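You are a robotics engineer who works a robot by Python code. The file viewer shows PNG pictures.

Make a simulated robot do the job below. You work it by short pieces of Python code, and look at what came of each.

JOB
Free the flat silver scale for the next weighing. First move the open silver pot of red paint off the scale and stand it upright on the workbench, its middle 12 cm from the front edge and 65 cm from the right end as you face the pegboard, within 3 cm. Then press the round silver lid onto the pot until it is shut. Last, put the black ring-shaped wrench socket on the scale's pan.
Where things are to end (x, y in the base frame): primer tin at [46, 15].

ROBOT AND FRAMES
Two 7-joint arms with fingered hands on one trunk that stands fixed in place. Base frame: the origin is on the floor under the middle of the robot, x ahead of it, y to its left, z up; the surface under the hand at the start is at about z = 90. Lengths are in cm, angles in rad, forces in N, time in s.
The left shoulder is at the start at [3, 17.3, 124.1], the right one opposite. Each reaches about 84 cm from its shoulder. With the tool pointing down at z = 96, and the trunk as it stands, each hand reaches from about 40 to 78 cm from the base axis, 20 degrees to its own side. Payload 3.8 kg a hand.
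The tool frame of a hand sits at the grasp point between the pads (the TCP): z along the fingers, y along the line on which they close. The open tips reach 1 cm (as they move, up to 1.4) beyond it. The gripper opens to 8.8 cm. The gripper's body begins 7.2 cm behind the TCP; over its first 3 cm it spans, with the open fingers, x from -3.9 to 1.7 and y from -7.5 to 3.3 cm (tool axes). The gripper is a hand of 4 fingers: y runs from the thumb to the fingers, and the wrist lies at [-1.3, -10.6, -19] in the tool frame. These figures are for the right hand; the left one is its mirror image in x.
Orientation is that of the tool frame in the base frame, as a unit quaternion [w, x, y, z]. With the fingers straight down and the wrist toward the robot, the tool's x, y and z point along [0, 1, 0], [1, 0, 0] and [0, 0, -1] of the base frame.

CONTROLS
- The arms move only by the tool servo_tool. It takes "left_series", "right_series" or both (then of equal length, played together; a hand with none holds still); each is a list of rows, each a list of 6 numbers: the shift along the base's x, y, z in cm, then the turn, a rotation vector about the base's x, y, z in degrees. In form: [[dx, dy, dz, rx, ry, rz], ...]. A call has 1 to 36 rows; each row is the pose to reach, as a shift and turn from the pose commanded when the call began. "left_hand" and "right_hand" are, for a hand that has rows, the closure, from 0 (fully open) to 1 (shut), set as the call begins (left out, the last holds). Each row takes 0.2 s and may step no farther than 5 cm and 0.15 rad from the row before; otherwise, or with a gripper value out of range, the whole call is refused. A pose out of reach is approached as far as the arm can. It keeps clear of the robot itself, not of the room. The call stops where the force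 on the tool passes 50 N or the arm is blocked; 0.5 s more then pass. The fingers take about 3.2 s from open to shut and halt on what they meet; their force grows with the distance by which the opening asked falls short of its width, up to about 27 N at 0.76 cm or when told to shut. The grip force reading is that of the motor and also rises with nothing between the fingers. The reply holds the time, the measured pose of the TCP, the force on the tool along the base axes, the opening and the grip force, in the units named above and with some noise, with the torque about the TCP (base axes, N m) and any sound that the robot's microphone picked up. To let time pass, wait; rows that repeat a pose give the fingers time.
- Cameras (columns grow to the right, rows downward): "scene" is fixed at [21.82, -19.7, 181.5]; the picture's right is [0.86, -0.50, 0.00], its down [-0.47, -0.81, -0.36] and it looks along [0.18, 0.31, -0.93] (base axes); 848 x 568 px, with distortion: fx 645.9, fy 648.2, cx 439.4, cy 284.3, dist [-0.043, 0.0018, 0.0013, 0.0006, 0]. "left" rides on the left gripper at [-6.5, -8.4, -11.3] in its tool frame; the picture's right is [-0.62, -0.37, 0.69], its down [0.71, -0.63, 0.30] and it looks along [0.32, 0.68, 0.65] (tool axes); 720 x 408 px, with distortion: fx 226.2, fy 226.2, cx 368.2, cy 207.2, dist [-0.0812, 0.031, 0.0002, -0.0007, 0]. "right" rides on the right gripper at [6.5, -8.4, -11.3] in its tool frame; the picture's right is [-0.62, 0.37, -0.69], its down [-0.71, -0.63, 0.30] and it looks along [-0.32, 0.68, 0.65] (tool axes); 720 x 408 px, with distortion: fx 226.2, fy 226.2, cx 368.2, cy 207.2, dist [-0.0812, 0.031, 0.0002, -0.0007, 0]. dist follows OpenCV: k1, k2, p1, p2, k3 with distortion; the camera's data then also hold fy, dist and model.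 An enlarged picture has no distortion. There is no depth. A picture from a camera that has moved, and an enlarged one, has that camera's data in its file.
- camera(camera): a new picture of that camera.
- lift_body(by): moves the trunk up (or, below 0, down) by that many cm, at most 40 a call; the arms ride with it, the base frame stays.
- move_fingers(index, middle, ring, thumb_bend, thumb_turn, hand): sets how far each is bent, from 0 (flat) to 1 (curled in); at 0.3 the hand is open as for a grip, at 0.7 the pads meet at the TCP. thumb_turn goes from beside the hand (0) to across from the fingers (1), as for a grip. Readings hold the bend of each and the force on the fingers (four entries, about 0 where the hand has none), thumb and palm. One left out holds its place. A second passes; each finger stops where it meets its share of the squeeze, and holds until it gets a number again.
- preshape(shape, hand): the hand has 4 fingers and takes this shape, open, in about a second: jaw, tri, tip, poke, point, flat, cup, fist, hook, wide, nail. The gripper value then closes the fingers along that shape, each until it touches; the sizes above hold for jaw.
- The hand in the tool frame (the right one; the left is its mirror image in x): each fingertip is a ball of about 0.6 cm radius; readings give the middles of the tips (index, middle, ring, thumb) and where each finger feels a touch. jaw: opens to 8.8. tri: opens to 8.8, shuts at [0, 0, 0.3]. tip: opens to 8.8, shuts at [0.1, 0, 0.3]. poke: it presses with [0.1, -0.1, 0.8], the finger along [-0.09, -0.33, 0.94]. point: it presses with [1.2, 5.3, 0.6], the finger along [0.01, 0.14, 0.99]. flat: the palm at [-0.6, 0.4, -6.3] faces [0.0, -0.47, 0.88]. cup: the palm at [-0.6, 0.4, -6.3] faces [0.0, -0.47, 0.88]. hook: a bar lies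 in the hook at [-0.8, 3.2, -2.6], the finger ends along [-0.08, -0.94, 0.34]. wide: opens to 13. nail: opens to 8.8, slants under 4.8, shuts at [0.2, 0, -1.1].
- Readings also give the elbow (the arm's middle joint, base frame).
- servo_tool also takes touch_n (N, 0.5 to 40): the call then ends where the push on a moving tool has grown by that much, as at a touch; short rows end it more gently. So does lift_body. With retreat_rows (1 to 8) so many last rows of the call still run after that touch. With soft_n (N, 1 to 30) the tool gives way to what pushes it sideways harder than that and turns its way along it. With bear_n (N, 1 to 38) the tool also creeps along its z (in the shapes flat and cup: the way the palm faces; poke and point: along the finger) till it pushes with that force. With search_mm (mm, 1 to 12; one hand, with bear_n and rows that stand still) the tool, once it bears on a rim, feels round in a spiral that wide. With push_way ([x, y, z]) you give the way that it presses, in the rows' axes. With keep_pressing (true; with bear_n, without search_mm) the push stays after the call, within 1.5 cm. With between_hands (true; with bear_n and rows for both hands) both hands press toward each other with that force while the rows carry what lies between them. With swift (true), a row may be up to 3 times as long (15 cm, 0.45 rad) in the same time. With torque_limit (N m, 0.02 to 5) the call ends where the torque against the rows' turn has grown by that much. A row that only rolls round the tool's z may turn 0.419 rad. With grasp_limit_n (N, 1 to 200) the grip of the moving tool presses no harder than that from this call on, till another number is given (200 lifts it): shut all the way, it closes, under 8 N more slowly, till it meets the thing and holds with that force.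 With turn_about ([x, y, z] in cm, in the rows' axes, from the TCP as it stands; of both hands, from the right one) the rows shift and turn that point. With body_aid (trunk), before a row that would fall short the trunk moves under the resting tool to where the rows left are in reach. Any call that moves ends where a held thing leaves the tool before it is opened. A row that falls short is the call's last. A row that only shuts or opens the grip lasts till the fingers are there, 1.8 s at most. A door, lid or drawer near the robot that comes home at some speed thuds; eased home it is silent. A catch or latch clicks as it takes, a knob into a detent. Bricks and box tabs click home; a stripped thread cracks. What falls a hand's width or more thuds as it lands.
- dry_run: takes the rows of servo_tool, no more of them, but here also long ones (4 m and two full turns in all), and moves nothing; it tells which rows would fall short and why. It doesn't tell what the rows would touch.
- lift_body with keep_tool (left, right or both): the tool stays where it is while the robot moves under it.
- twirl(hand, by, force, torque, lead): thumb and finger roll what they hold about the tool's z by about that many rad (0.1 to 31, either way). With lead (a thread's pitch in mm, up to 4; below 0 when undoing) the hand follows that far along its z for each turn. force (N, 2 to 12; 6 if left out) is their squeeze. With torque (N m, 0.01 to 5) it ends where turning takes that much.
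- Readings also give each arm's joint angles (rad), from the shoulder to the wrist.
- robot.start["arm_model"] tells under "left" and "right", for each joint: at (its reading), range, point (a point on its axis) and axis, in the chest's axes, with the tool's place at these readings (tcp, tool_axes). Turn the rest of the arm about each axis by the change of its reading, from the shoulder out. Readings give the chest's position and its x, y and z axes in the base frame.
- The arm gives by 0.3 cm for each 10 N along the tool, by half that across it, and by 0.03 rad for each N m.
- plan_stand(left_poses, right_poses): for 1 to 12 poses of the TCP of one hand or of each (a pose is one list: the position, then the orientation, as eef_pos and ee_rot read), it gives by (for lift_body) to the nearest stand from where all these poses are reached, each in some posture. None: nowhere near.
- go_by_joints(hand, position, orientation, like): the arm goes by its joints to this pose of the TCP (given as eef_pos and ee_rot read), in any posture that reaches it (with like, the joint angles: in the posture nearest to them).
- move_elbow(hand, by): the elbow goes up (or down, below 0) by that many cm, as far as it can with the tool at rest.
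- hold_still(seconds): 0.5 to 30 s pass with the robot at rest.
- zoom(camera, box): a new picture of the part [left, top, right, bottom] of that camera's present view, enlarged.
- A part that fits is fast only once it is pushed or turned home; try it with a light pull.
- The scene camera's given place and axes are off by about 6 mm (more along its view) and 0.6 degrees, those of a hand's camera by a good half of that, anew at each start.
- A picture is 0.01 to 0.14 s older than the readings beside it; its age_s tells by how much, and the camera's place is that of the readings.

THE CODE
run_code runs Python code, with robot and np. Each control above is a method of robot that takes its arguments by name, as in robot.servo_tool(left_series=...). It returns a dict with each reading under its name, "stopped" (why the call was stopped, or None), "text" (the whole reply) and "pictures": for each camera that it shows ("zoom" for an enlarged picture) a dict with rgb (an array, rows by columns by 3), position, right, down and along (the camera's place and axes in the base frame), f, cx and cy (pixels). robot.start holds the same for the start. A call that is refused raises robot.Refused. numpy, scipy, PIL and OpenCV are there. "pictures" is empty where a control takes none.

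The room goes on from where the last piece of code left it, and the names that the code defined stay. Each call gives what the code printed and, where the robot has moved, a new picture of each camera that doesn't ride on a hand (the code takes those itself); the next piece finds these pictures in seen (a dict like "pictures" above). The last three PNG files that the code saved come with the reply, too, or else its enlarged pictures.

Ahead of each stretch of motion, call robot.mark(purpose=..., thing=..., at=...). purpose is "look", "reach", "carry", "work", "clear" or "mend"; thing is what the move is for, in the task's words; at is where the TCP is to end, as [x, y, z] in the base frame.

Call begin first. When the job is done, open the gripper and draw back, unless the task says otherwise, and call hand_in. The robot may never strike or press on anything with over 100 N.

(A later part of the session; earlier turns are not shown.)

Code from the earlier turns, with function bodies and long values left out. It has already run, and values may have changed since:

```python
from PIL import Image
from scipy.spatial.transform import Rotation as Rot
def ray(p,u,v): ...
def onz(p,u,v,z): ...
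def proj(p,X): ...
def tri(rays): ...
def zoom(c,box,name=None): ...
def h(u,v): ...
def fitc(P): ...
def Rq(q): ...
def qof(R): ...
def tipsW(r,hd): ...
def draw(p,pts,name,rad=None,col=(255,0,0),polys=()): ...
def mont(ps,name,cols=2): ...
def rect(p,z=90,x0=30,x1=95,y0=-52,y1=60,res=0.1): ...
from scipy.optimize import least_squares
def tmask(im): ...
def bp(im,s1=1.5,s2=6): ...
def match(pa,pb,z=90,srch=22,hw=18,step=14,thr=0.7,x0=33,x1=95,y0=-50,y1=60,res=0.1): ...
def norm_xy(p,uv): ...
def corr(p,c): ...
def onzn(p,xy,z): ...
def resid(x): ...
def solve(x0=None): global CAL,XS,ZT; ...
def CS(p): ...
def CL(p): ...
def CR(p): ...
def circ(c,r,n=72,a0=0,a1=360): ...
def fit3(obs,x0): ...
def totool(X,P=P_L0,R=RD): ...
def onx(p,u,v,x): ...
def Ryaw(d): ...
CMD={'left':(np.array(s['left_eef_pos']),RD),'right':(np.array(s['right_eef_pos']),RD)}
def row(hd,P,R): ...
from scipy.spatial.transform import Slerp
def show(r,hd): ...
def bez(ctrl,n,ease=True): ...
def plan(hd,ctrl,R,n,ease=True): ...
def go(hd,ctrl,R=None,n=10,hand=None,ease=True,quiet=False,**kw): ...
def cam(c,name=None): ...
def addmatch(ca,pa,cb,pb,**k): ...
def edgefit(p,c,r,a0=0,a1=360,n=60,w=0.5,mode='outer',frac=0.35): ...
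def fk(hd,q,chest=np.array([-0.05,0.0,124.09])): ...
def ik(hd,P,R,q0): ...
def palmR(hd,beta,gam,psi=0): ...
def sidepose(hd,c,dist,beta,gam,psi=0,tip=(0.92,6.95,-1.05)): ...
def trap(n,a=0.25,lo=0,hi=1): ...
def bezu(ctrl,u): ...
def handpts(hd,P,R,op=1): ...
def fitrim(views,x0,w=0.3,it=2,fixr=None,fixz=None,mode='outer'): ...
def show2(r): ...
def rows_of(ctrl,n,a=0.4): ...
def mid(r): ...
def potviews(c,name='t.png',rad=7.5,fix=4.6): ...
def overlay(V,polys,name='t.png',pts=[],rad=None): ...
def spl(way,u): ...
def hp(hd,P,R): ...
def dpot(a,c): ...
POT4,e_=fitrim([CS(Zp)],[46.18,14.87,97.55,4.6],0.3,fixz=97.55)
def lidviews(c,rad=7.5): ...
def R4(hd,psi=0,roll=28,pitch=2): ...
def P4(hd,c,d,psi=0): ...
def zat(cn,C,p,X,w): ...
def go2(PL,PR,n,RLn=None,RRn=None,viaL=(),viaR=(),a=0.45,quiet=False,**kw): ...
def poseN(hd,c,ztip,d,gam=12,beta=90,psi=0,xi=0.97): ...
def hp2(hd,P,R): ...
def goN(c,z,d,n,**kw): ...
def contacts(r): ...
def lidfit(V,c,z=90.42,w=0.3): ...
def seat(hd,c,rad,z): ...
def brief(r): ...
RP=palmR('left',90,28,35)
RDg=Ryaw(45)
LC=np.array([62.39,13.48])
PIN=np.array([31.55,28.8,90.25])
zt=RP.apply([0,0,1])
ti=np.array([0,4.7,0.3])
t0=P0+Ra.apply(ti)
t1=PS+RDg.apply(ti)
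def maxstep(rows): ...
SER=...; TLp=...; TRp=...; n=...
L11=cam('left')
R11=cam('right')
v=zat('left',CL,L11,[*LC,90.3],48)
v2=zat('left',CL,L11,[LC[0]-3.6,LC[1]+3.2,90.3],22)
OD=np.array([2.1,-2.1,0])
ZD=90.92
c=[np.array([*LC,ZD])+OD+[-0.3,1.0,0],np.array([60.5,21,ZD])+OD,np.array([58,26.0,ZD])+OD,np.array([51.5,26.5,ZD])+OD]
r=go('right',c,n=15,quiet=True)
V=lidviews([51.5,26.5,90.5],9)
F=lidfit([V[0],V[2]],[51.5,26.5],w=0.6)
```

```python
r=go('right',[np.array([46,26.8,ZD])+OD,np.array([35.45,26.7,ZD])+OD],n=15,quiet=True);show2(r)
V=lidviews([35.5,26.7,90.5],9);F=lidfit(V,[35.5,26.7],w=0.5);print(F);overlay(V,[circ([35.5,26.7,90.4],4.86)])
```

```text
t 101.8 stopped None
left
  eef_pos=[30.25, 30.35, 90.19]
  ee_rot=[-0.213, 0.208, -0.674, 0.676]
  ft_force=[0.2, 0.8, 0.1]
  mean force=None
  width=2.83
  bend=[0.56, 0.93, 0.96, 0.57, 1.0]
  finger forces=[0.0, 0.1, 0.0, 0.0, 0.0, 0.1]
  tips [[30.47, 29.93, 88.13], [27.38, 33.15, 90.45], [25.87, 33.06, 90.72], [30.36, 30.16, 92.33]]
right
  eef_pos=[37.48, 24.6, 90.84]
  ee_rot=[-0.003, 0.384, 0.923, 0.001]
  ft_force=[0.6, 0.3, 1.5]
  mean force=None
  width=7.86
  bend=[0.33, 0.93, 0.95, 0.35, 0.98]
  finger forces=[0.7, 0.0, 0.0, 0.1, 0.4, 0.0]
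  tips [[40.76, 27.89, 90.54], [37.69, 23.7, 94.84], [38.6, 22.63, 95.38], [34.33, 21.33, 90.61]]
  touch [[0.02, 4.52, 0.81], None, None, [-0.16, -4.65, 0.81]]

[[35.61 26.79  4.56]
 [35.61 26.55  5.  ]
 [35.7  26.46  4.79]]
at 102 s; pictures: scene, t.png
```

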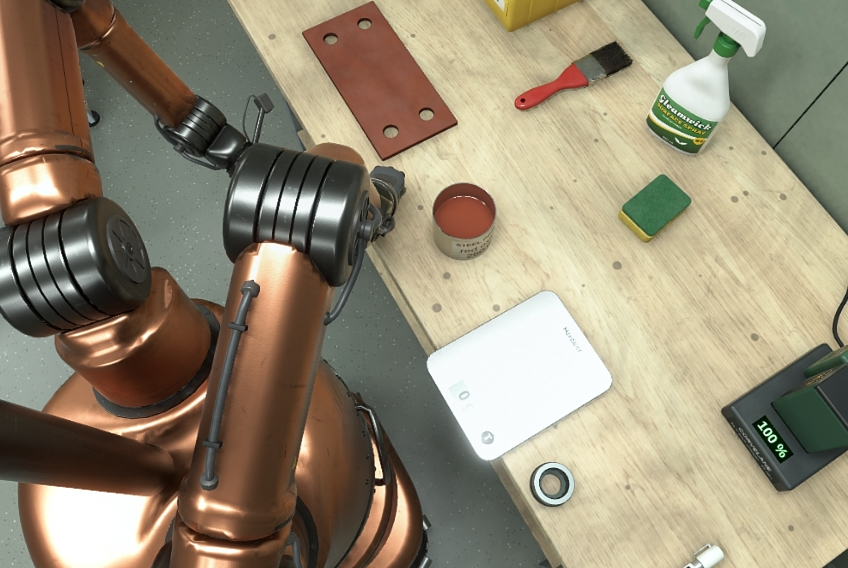

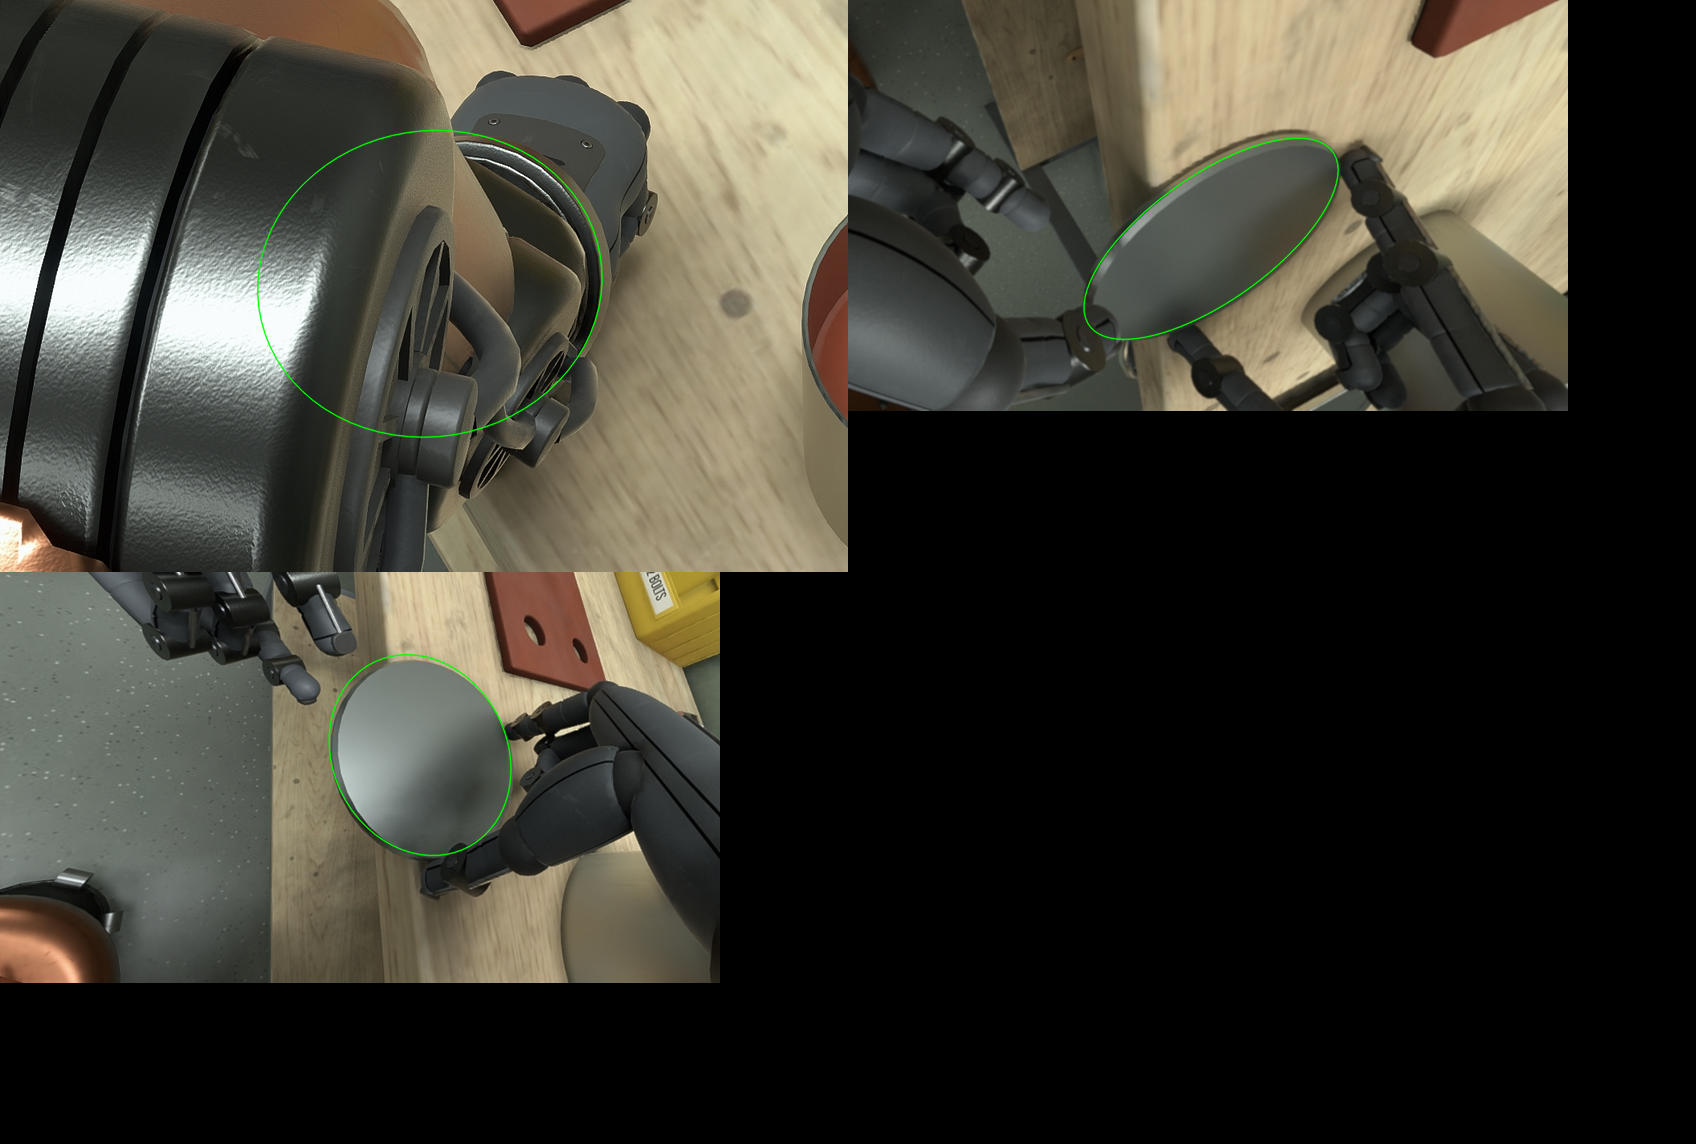

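```python
PIN=np.array([32.03,28.17,90.33])
robot.mark(purpose='reach',thing='round silver lid',at=[float(a) for a in PIN])
r=go('left',[PIN],n=5,hand=0.8,quiet=True);print(r['left_eef_pos'],r['left_finger forces'],tipsW(r,'left'))
if max(r['left_finger forces'])<0.4:
    r=robot.servo_tool(left_series=[[0]*6]*2,left_hand=1.0,grasp_limit_n=8);show(r,'left')
V=lidviews([34.5,27,90.5],8);overlay(V[1:],[circ([35.6,26.55,90.4],4.86)])
```

```text
[32.03, 28.09, 90.38] [0.1, 0.0, 0.1, 0.0, 0.1, 0.0] [[32.33 27.76 88.97]
 [29.15 30.84 90.74]
 [27.67 30.65 90.81]
 [32.16 27.91 91.97]]
t 105.0 stopped None
  eef_pos [32.01, 28.11, 90.39]
  ee_rot [-0.213, 0.209, -0.674, 0.676]
  ft_force [-1.0, 0.1, 0.9]
  moment [-0.06, 0.02, 0.0]
  width 0.0
  grasp_force 7.8
  bend [0.67, 0.98, 0.99, 0.69, 1.0]
  finger forces [8.6, 0.0, 0.1, 0.0, 8.4, 0.1]
  fingertips [[-0.09, 0.45, 0.4], [0.85, -0.29, -4.57], [2.07, -0.53, -5.09], [0.11, -0.76, 0.21]]
  elbow [11.26, 48.28, 129.09]
 * left_mean force [0.23, -0.1, -0.08]
 * left_touch [[-0.06, 0.03, 0.37], None, None, [-0.02, -0.46, 0.3]]
 * right_mean force [0.13, 0.22, 1.47]
 * right_touch [None, None, None, [0.25, -4.5, 0.87]]
 * left joints allow a turn about the tool's z of [4.014, -2.618]
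at 106 s; pictures: scene, t.png
```

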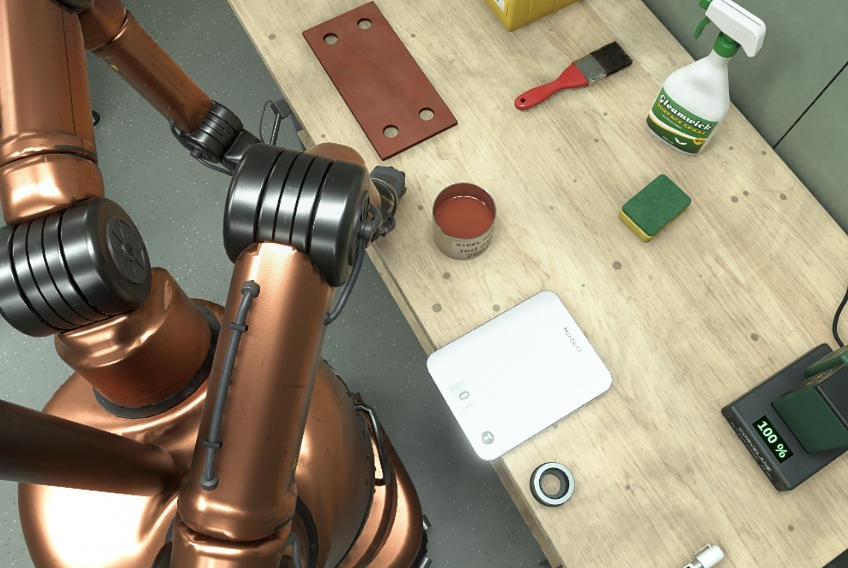

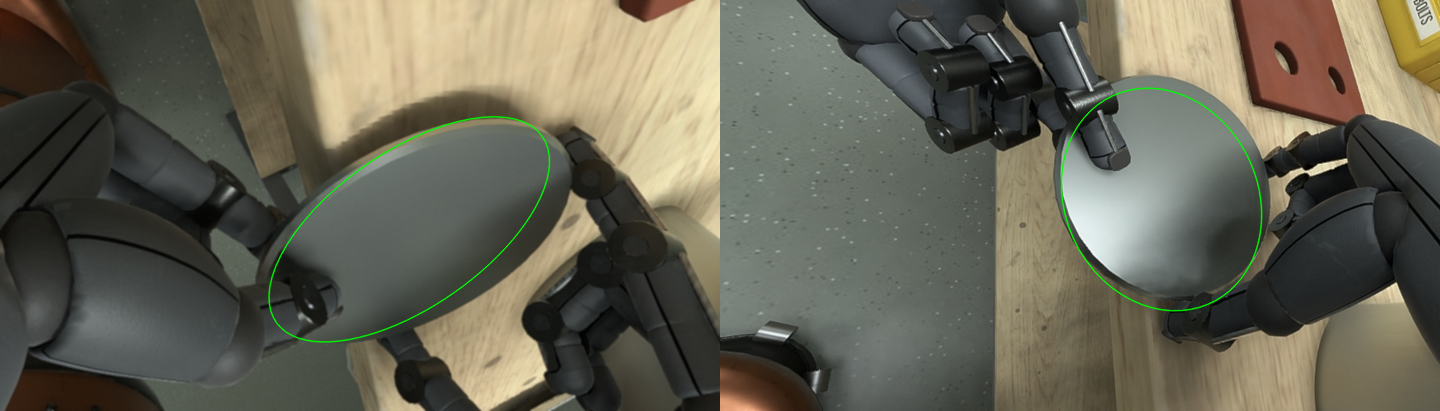

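```python
def disc(x,rad,h=0,n=72,ang=None):
    R=Rot.from_rotvec([x[3],x[4],0]);a=np.radians(np.linspace(0,360,n,endpoint=False)) if ang is None else np.array(ang)
    return np.array(x[:3])+R.apply(np.c_[rad*np.cos(a),rad*np.sin(a),np.full(len(a),h)])
def fitdisc(obs,x0,extra=None):
    def f(x):
        R=Rot.from_rotvec([x[3],x[4],0]);nn=R.apply([0,0,1]);e=[]
        for p,uv,rad,hh in obs:
            xy=norm_xy(p,uv);d=xy[:,:1]*p['right']+xy[:,1:2]*p['down']+p['along'];c=x[:3]+hh*nn
            X=p['position']+d*(((c-p['position'])@nn)/(d@nn))[:,None];e.append(np.linalg.norm(X-c,axis=1)-rad)
        if extra: e.append(extra(x,nn))
        return np.concatenate(e)
    so_=least_squares(f,x0,loss='cauchy',f_scale=0.06);return so_.x,np.median(np.abs(so_.fun))
pl=[(300,225),(350,181),(420,143),(500,127),(555,140),(569,175),(540,232),(480,285),(410,323),(270,275)]
pr=[(1150-720,77),(1200-720,88),(1250-720,135),(1268-720,200),(1250-720,262),(1190-720,295),(1120-720,281),(1075-720,227),(1060-720,160)]
X,e=fitdisc([(V[1],pl,4.72,0.25),(V[2],pr,4.72,0.25)],[35.6,26.55,91,0,0]);print(X[:3],np.degrees(X[3:]),e)
PLm=np.array(r['left_eef_pos']);RLm=Rq(r['left_ee_rot'])
nT=RLm.inv().apply(Rot.from_rotvec([X[3],X[4],0]).apply([0,0,1]));cT=totool(X[:3],PLm,RLm);print(cT,nT)
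overlay(V[1:],[disc(X,4.72,0.25)])
```

```text
[35.51 27.   90.62] [ 0.62 -5.17] 0.04681335596965219
[-2.25 -0.21  2.91] [ 0.08 -1.   -0.04]
at 106 s; pictures: t.png
```

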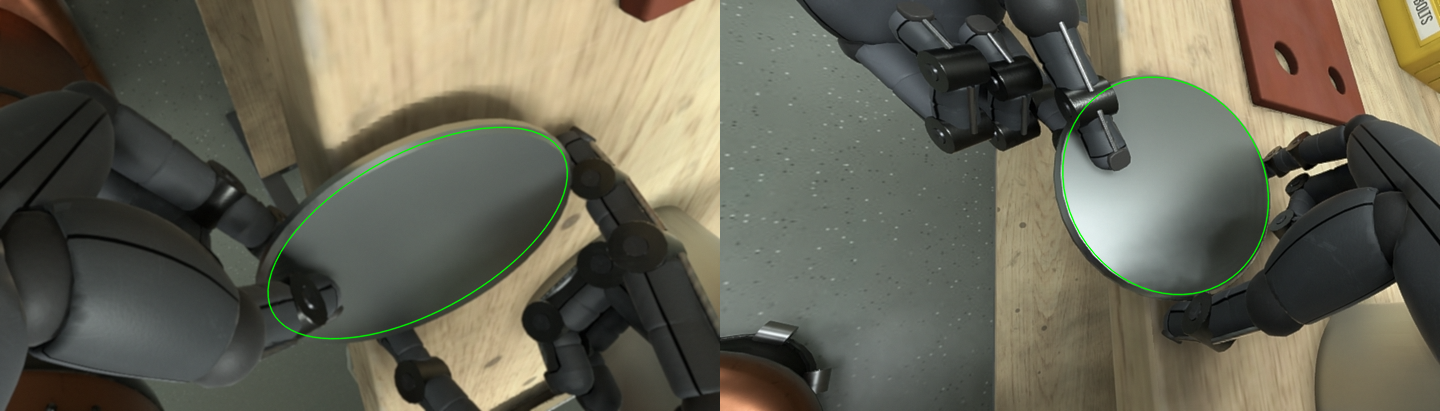

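```python
n=26
RP2=Rot.from_rotvec([-X[3]*0.8,-X[4]*0.8,0])*RP;RH=Ryaw(25)
P0=CMD['left'][0];PH=np.array([40.15,16.6,99.2])
TLp=bezu([P0,P0+[-0.5,0,6],P0+[0,-1,11],PH+[-3,3,2],PH],trap(n,0.4,0.3,1));TLr=Slerp([0,1],Rot.concatenate([RP,RP2]))(trap(n,0.4,0.45,1))
P0=CMD['right'][0];PRH=np.array([50,0,106.])
TRp=bezu([P0,P0+[3,-2,4],P0+[2,-2,17],[45,12,107],PRH],trap(n,0.3,0,0.8));TRr=Slerp([0,1],Rot.concatenate([RDg,RH]))(trap(n,0.4,0.25,0.8))
ok=True
for i in range(n):
    a=TLp[i]+TLr[i].apply([[0,.6,.4],[0,-.7,.3],[-6.5,-8.4,-11.3],[0,-4,-5],[2.2,2.6,-2.7],[1.3,-10.6,-19]]);lidp=circ(TLp[i]+TLr[i].apply(cT),4.86,16)
    b=TRp[i]+TRr[i].apply([[0,4.5,.35],[0,-4.55,.24],[6.5,-8.4,-11.3],[-2.2,2.5,-2.7],[-2.2,0,-3],[-1.3,-10.6,-19]])
    print(i,round(dpot(a,POT4),1),round(dpot(lidp,POT4),1),round(dpot(b,POT4),1),round(np.linalg.norm(a[:,None]-b[None],axis=2).min(),1),round(np.linalg.norm(lidp[:,None]-b[None],axis=2).min(),1),end=' | ')
    ok&=dpot(b,POT4)>2.3 and dpot(lidp,POT4)>1.2 and np.linalg.norm(a[:,None]-b[None],axis=2).min()>6
SER=dict(left_series=[row('left',p,q) for p,q in zip(TLp,TLr)],right_series=[row('right',p,q) for p,q in zip(TRp,TRr)])
t=robot.dry_run(**SER)['text'];print(ok,t.split('\n')[0],maxstep(SER['left_series']),maxstep(SER['right_series']))
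if ok and t.startswith('every'):
    robot.mark(purpose='carry',thing='round silver lid',at=[40.45,16.5,97.7])
    r=robot.servo_tool(**SER)
    if not r['stopped']: CMD['left']=(PH,RP2);CMD['right']=(PRH,RH)
    show2(r)
    V=lidviews([45,15,98],8.5);overlay(V,[circ(POT4,4.6)])
```

```text
0 14.4 6.8 6.1 7.0 0.8 | 1 14.4 6.8 5.8 7.2 1.0 | 2 14.4 6.8 5.4 7.6 1.7 | 3 14.4 6.8 4.9 8.3 2.8 | 4 14.4 6.8 4.3 9.3 4.3 | 5 14.4 6.8 4.1 10.6 6.1 | 6 14.4 6.8 4.7 12.2 7.9 | 7 14.4 6.8 5.5 13.8 9.6 | 8 14.4 6.8 5.6 15.5 11.1 | 9 14.5 6.8 5.7 16.9 12.3 | 10 14.5 6.8 6.2 18.1 13.3 | 11 14.4 6.7 7.1 19.3 14.0 | 12 14.2 6.5 8.1 20.4 14.7 | 13 13.8 6.0 8.6 21.6 15.6 | 14 13.1 5.3 8.5 22.7 16.5 | 15 12.1 4.5 8.9 23.9 17.6 | 16 11.0 3.6 9.9 24.9 18.5 | 17 9.7 3.0 11.2 25.4 19.0 | 18 8.3 2.8 12.4 25.1 18.9 | 19 6.7 2.9 13.2 24.5 18.2 | 20 5.3 2.8 13.3 23.2 17.1 | 21 4.0 2.5 13.3 22.0 15.8 | 22 3.0 2.2 13.3 21.0 14.9 | 23 2.3 1.9 13.3 20.4 14.3 | 24 1.9 1.7 13.3 20.1 14.0 | 25 1.8 1.7 13.3 20.0 13.9 | True every row is in reach (np.float64(1.728508052371343), np.float64(0.0071620104252315695)) (np.float64(2.7121275339694613), np.float64(0.034414726884276804))
t 113.6 stopped None
left
  eef_pos=[40.13, 16.46, 99.27]
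  ee_rot=[0.188, -0.235, 0.678, -0.671]
  ft_force=[-0.2, 0.5, -0.8]
  mean force=None
  width=0.07
  bend=[0.69, 1.0, 1.0, 0.68, 1.0]
  finger forces=[8.0, 0.0, 0.1, 0.1, 7.8, 0.1]
  tips [[40.39, 16.14, 98.75], [36.67, 20.05, 99.67], [35.36, 19.81, 99.83], [40.33, 16.39, 99.9]]
  touch [[-0.07, 0.2, 0.31], None, None, [-0.07, -0.25, 0.22]]
right
  eef_pos=[49.99, -0.06, 105.86]
  ee_rot=[0.0, 0.538, 0.843, 0.002]
  ft_force=[-1.0, 0.7, -0.2]
  mean force=None
  width=7.56
  bend=[0.34, 0.93, 0.95, 0.36, 0.98]
  finger forces=[0.1, 0.0, 0.0, 0.0, 0.0, 0.0]
  tips [[54.11, 1.87, 105.57], [49.86, -0.97, 109.86], [50.35, -2.29, 110.4], [45.86, -2.03, 105.64]]
at 114 s; pictures: scene, t.png
```

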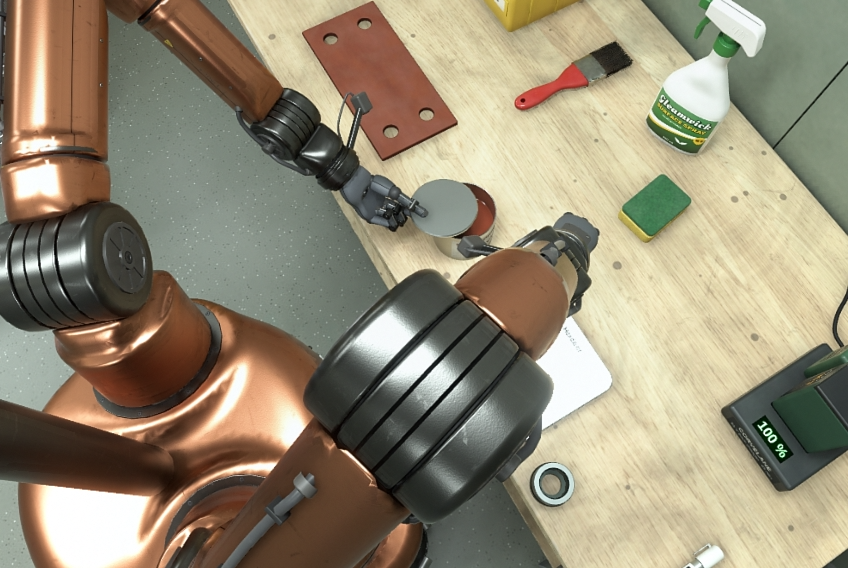

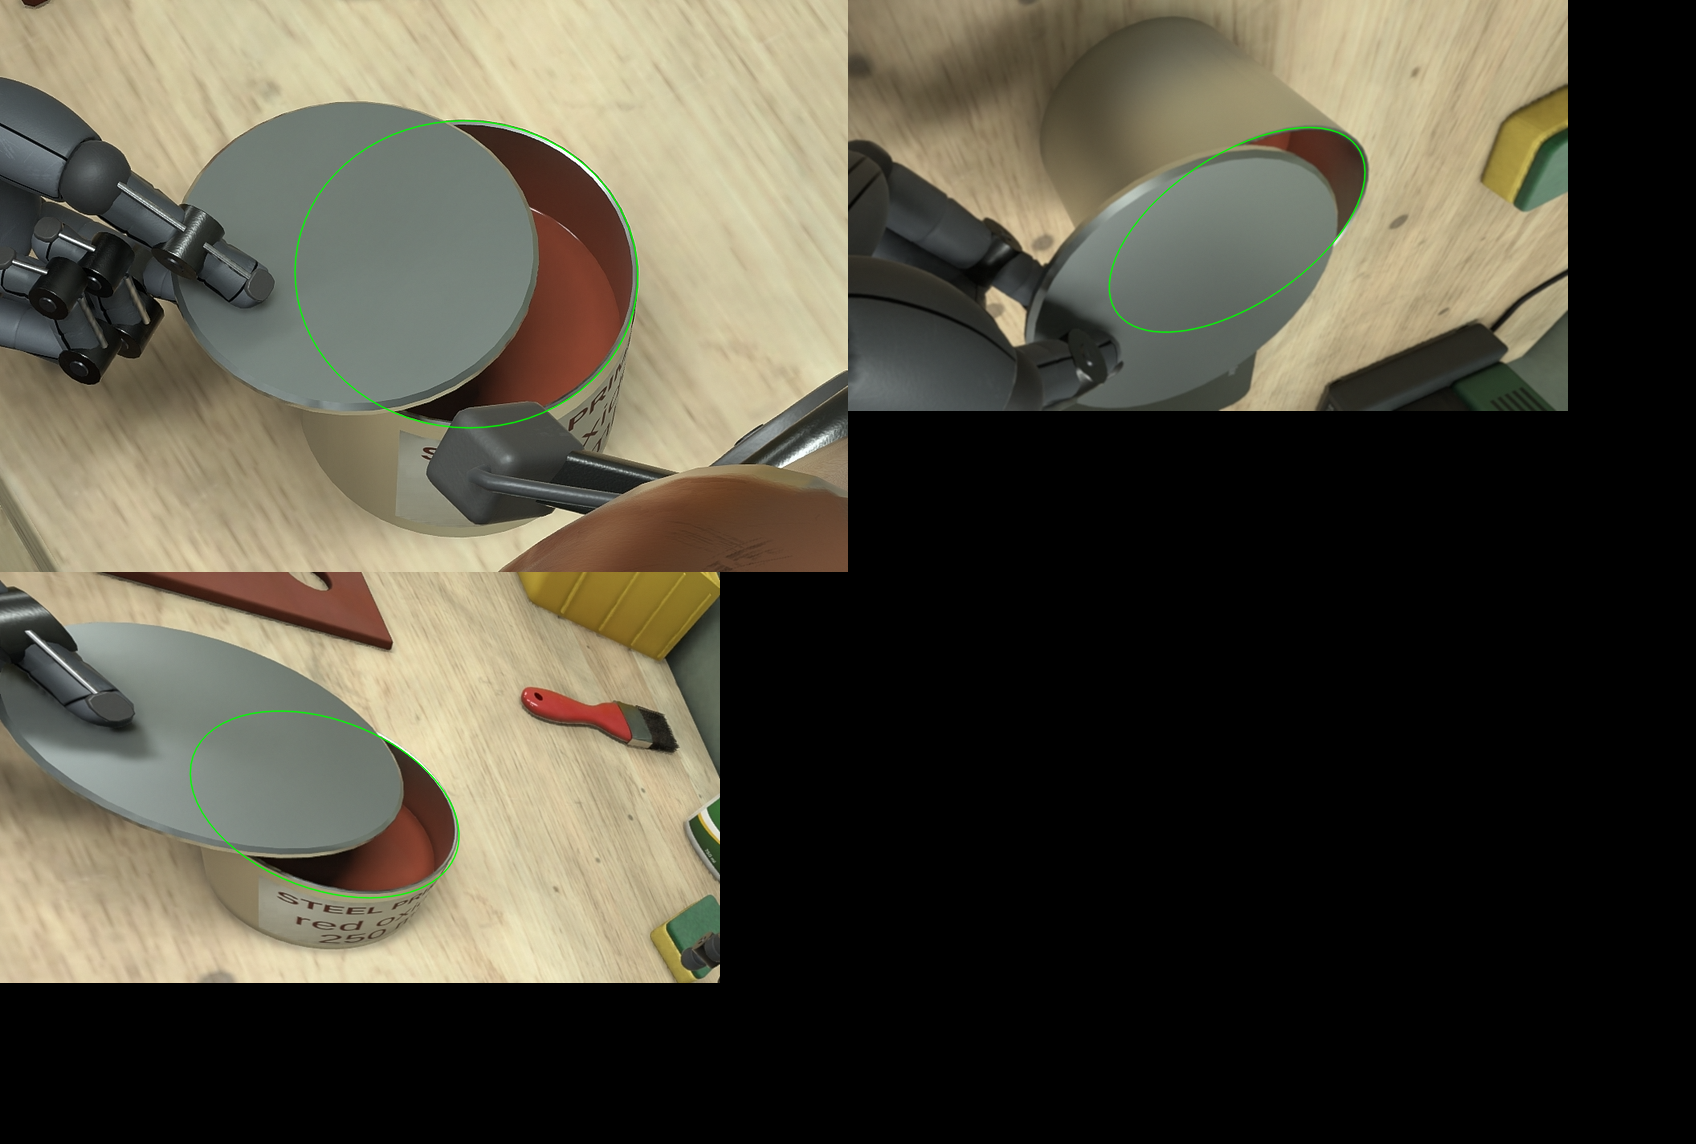

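```python
ps=[(350,102),(260,122),(440,122),(500,170),(533,255),(505,335),(440,385),(350,402),(260,380),(200,330)]
pl=[(a-848,b) for a,b in[(1060,268),(1110,217),(1180,176),(1260,157),(1315,180),(1336,225),(1310,295),(1240,365),(1160,403)]]
pr=[(a,b-572) for a,b in[(110,623),(200,634),(300,674),(375,735),(402,790),(375,835),(300,850),(200,835),(100,795),(30,740)]]
X,e=fitdisc([(V[0],ps,4.72,0.25),(V[1],pl,4.72,0.25),(V[2],pr,4.72,0.25)],[43.6,15.4,99.3,0,0]);print(X[:3],np.degrees(X[3:]),e)
overlay(V,[disc(X,4.72,0.25)])
t=tipsW(r,'left')[0];print('index from pot',t[:2]-POT4[:2],np.linalg.norm(t[:2]-POT4[:2]),'lid off',X[:2]-POT4[:2])
```

```text
[43.33 16.07 99.35] [-6.17  2.31] 0.047156275496696765
index from pot [-5.76  1.3 ] 5.907519727088534 lid off [-2.82  1.23]
at 114 s; pictures: t.png
```

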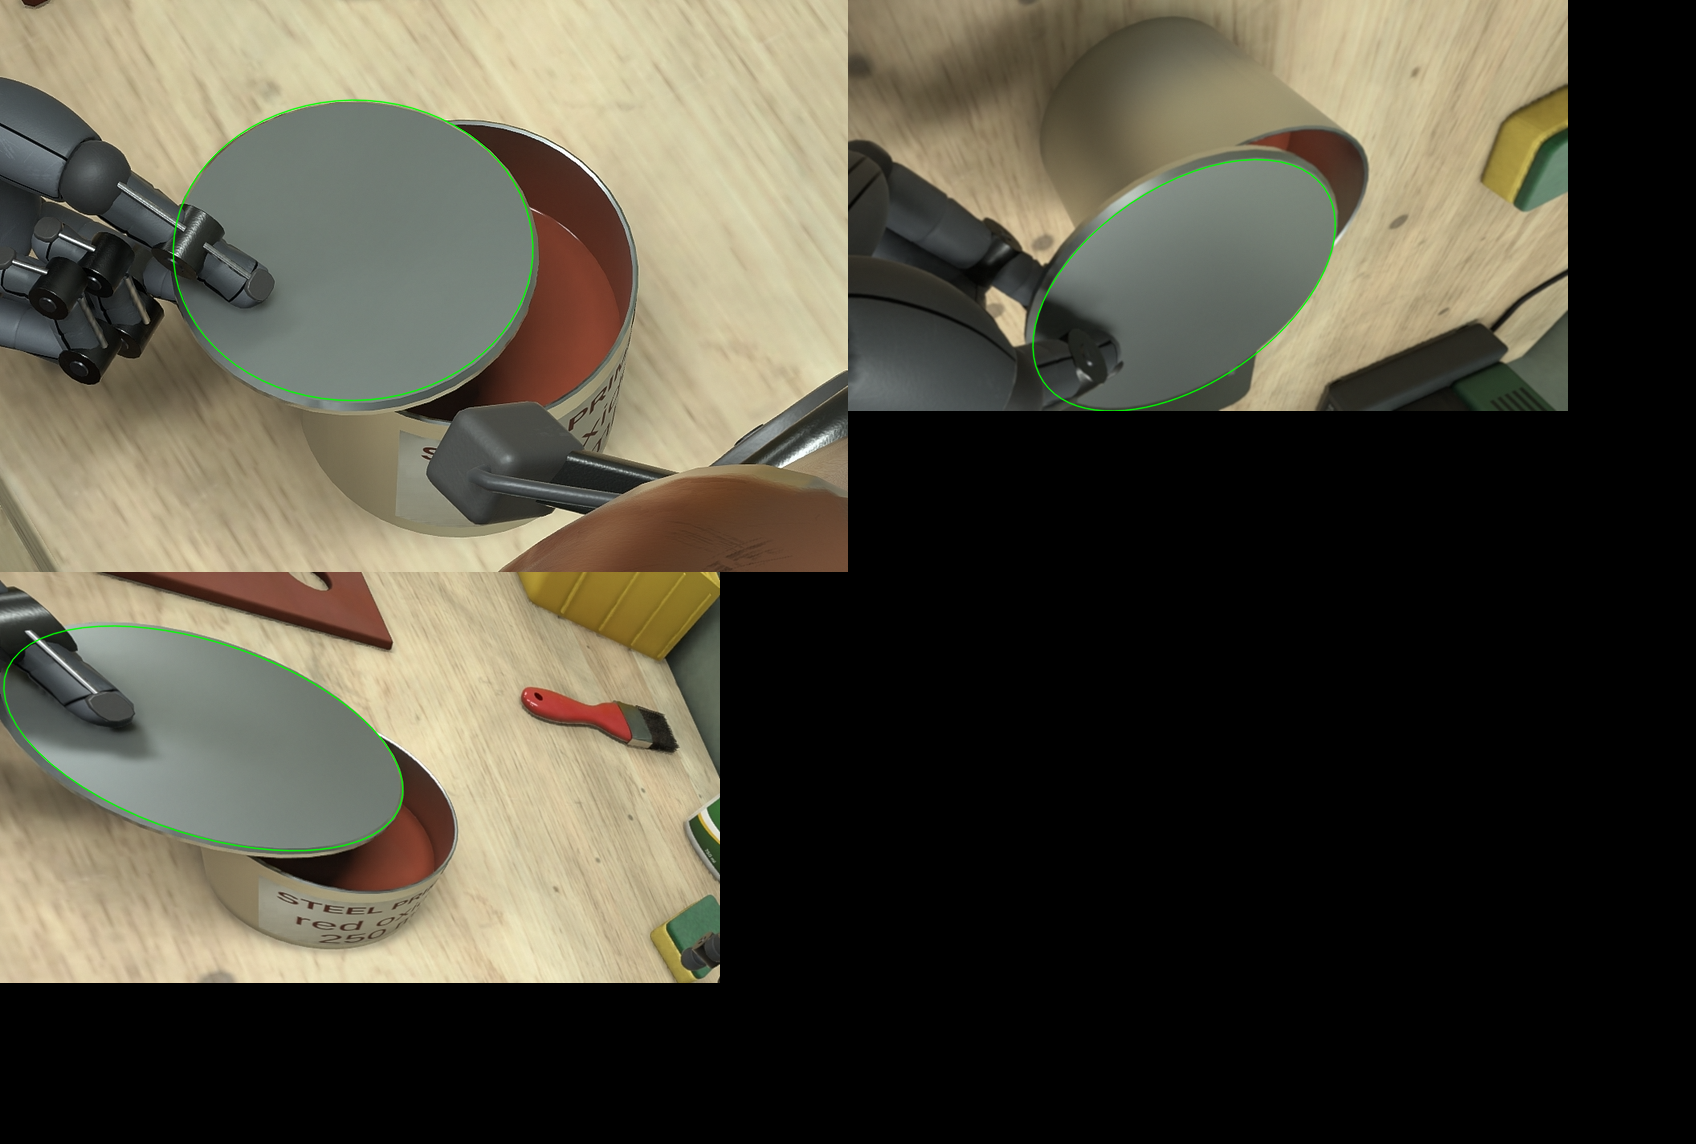

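```python
RP3=Rot.from_rotvec([-X[3]*0.85,-X[4]*0.85,0])*RP2
P=CMD['left'][0]+np.r_[POT4[:2]+[-5.55,0.15]-t[:2],97.76-99.27]
r=go('left',[np.r_[P[:2],P[2]+1.0],P],RP3,n=7);print(tipsW(r,'left'))
V=lidviews([45,15,98],8.5);overlay(V,[circ(POT4,4.6),circ([43.55,14.9,98.05],4.72)])
```

```text
t 115.4 stopped None
  eef_pos [40.49, 15.46, 97.56]
  ee_rot [0.207, -0.216, 0.704, -0.644]
  ft_force [-0.3, -1.5, 0.3]
  moment [-0.01, 0.02, 0.02]
  width 0.06
  grasp_force 7.8
  bend [0.69, 1.0, 1.0, 0.68, 1.0]
  finger forces [7.9, 0.0, 0.0, 0.0, 8.0, 0.0]
  fingertips [[-0.06, 0.5, 0.43], [0.81, -0.21, -4.93], [2.03, -0.28, -5.49], [0.02, -0.77, 0.18]]
  elbow [11.28, 48.79, 124.86]
 * left_touch [[-0.04, 0.2, 0.33], None, None, [0.07, -0.27, 0.18]]
 * left joints allow a turn about the tool's z of [1.571, 0.0]
[[40.77 15.18 97.03]
 [37.02 19.01 98.18]
 [35.71 18.77 98.28]
 [40.61 15.24 98.31]]
at 115 s; pictures: scene, t.png
```

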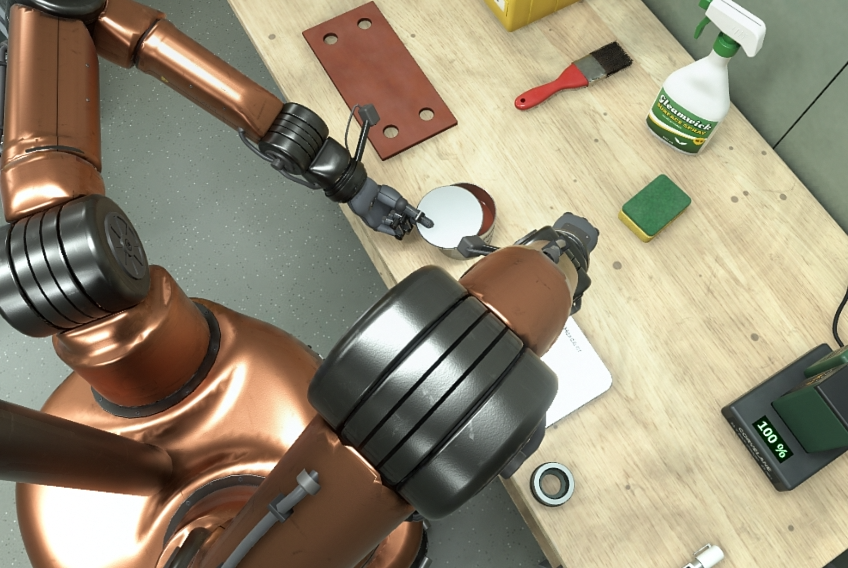

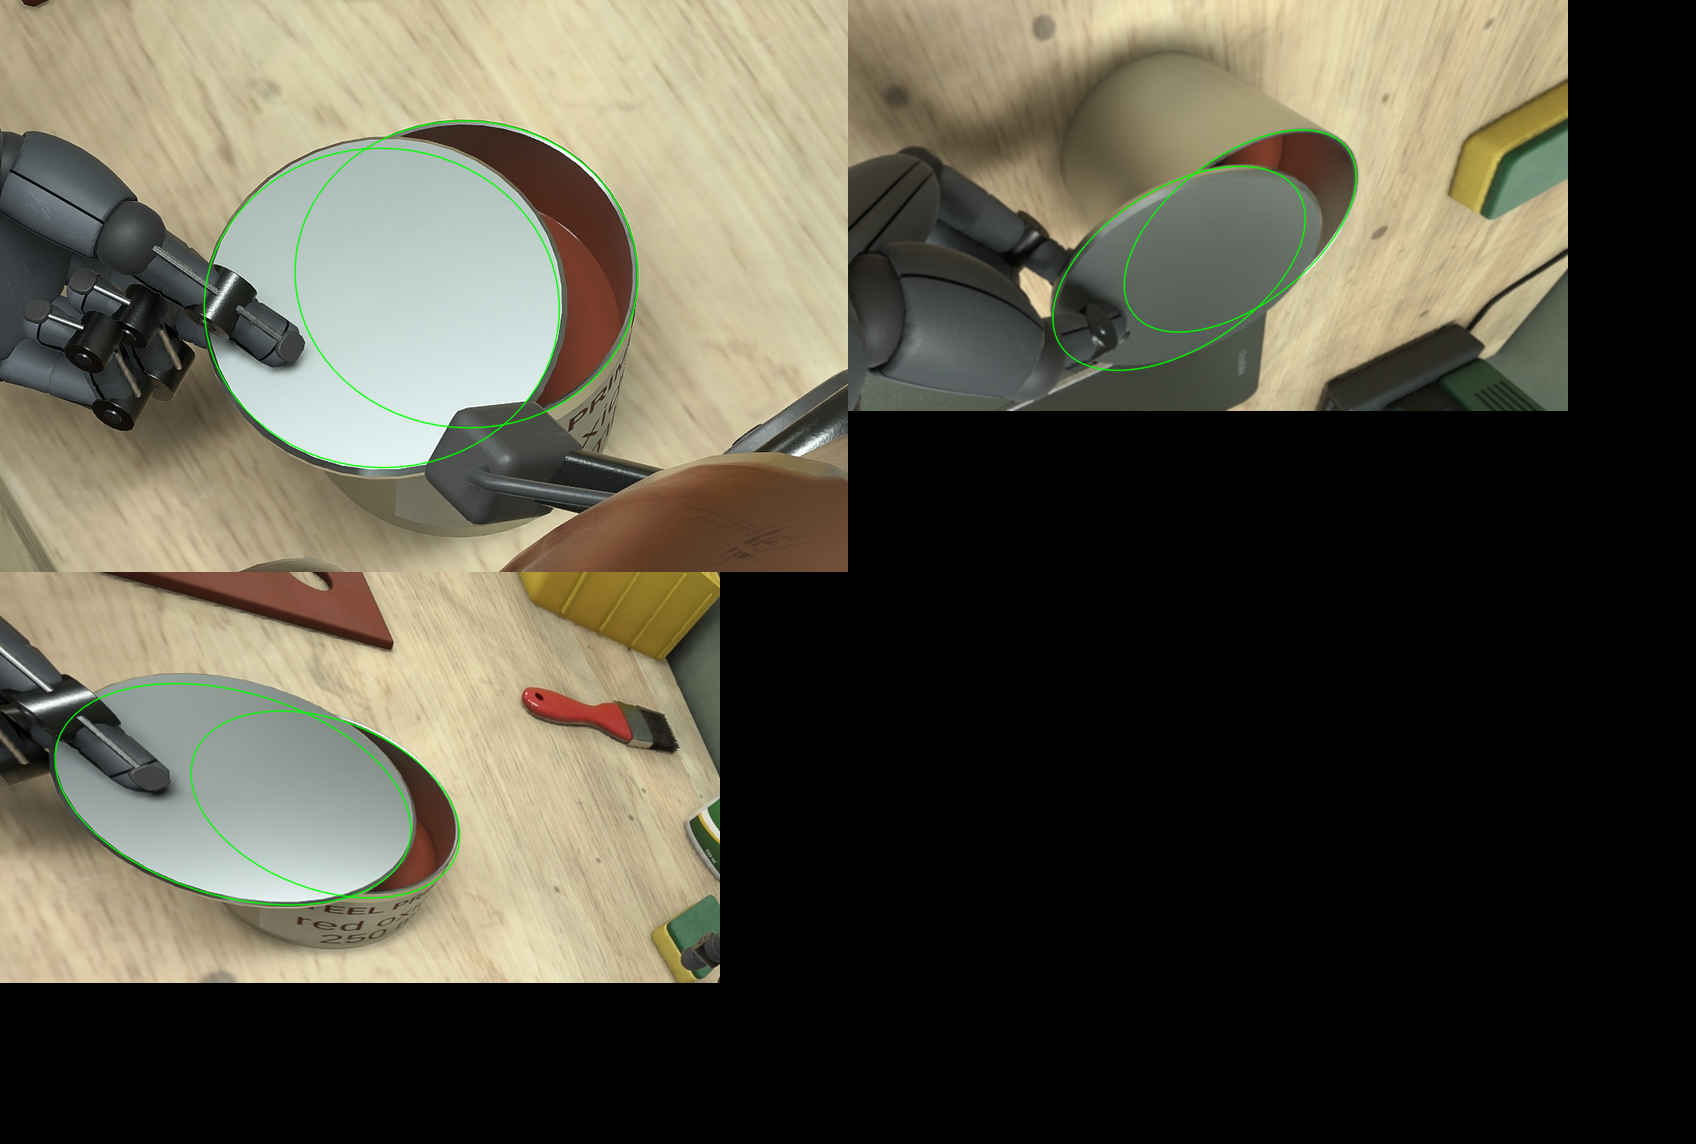

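```python
import inspect
print(CMD)
V=lidviews(np.array([44.5,15,97.8]),7)
overlay(V,[])
```

```text
{'left': (array([40.36, 15.45, 97.69]), Rotation.from_matrix(array([[-0.82, -0.04,  0.57],
                            [-0.58,  0.08, -0.81],
                            [-0.02, -1.  , -0.09]]))), 'right': (array([ 50.,   0., 106.]), Rotation.from_matrix(array([[-0.42,  0.91,  0.  ],
                            [ 0.91,  0.42,  0.  ],
                            [ 0.  ,  0.  , -1.  ]])))}
at 115 s; pictures: t.png
```

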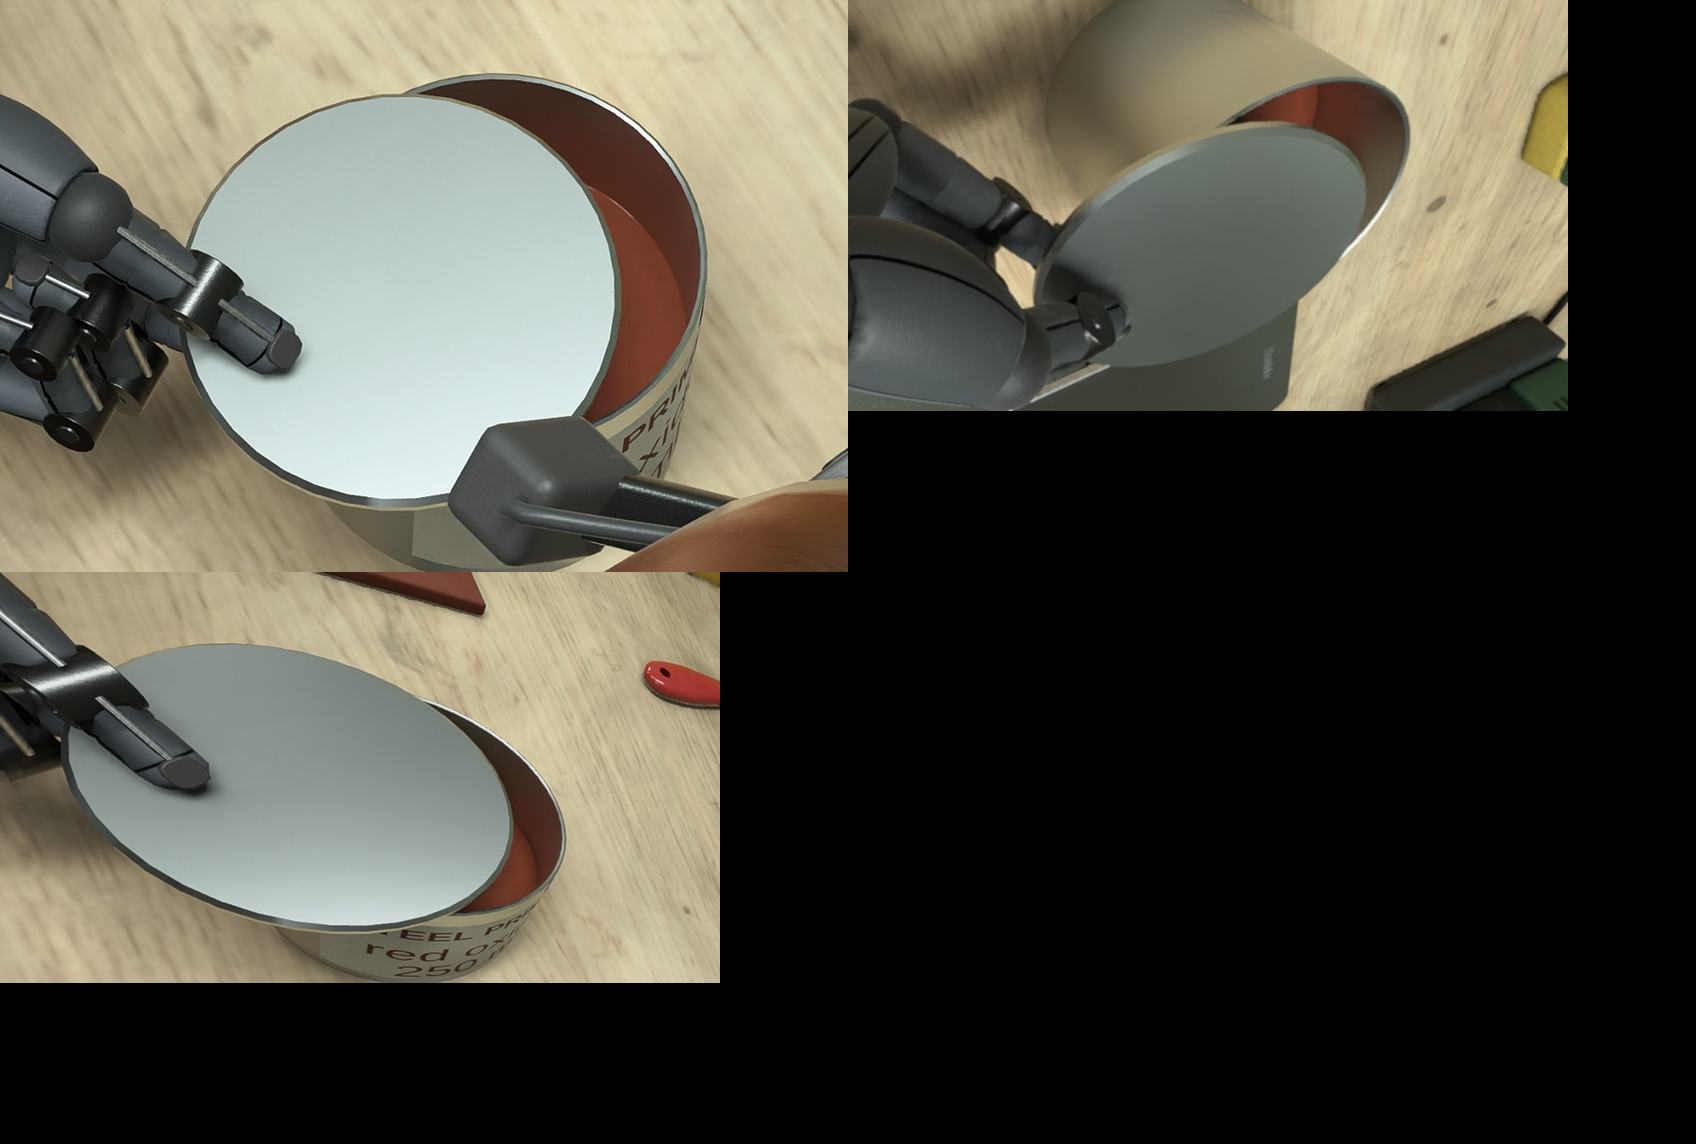

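```python
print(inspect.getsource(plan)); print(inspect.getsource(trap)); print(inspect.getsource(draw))
print(r['text'][:3000])
print(tipsW(r,'left'))
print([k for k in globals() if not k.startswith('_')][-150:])
```

```text
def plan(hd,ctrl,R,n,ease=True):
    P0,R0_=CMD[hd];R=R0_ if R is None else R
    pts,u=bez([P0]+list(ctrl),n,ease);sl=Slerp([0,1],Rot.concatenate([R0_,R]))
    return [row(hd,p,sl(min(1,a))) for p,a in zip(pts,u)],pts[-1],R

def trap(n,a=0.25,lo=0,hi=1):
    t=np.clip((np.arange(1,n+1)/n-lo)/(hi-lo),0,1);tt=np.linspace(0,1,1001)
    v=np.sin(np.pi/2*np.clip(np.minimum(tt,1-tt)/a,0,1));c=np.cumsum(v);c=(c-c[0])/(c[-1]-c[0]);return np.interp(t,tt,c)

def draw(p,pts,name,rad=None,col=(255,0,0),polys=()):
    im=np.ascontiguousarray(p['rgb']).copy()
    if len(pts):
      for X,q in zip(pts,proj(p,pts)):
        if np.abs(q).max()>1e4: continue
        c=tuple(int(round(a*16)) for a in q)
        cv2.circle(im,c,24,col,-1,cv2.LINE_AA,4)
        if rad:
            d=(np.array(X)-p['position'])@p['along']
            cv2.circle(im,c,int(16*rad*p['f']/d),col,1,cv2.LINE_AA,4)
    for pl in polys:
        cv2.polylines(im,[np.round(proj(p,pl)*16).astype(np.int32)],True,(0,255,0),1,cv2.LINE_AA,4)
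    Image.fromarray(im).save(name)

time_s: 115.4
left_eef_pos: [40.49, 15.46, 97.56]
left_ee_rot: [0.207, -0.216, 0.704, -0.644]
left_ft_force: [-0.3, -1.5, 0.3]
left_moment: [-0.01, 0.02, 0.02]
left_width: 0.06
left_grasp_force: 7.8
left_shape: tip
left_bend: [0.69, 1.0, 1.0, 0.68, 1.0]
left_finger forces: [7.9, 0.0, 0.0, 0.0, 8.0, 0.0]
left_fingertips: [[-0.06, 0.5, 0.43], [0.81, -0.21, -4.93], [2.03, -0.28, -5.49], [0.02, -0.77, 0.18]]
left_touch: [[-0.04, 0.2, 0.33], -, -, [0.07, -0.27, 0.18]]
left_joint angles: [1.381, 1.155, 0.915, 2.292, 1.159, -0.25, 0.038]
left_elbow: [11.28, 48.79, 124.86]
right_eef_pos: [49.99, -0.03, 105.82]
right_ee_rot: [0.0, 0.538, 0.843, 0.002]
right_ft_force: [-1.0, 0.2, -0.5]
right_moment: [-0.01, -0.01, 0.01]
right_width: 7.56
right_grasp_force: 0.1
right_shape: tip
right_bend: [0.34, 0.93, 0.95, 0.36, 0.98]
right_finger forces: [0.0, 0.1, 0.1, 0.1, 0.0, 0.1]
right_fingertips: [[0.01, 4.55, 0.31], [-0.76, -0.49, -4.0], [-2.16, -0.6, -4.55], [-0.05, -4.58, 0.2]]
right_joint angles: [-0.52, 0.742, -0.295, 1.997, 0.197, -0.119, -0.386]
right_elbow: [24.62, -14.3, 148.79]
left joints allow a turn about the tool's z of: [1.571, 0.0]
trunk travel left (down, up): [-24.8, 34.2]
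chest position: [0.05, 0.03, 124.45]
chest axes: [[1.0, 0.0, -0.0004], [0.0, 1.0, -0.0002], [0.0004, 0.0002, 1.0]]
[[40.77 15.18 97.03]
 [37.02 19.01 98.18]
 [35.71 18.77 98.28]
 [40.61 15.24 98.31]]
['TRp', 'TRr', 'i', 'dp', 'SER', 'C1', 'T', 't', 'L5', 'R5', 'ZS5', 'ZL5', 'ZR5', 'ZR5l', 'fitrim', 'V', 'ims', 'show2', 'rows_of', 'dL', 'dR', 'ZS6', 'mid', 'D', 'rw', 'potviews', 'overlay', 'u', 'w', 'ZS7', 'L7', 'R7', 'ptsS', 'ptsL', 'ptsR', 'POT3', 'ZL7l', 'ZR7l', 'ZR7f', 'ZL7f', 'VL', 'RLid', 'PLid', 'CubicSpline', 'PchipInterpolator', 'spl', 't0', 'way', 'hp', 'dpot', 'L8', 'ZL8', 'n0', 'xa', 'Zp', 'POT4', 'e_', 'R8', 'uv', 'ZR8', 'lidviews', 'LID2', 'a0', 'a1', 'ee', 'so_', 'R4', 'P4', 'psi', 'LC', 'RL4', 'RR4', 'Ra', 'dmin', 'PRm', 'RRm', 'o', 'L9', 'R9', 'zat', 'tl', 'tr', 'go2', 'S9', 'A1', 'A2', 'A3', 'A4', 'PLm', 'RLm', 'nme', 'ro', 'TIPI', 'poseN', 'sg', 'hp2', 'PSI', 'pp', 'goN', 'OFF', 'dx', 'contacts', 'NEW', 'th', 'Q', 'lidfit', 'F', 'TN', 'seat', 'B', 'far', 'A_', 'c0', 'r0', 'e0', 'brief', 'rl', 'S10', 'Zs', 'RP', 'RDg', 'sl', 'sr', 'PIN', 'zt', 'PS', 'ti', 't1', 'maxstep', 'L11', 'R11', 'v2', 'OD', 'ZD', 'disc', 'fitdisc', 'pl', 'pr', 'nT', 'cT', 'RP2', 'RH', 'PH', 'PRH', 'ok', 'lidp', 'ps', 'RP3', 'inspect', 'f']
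at 115 s; pictures: none, as the robot has not moved
```

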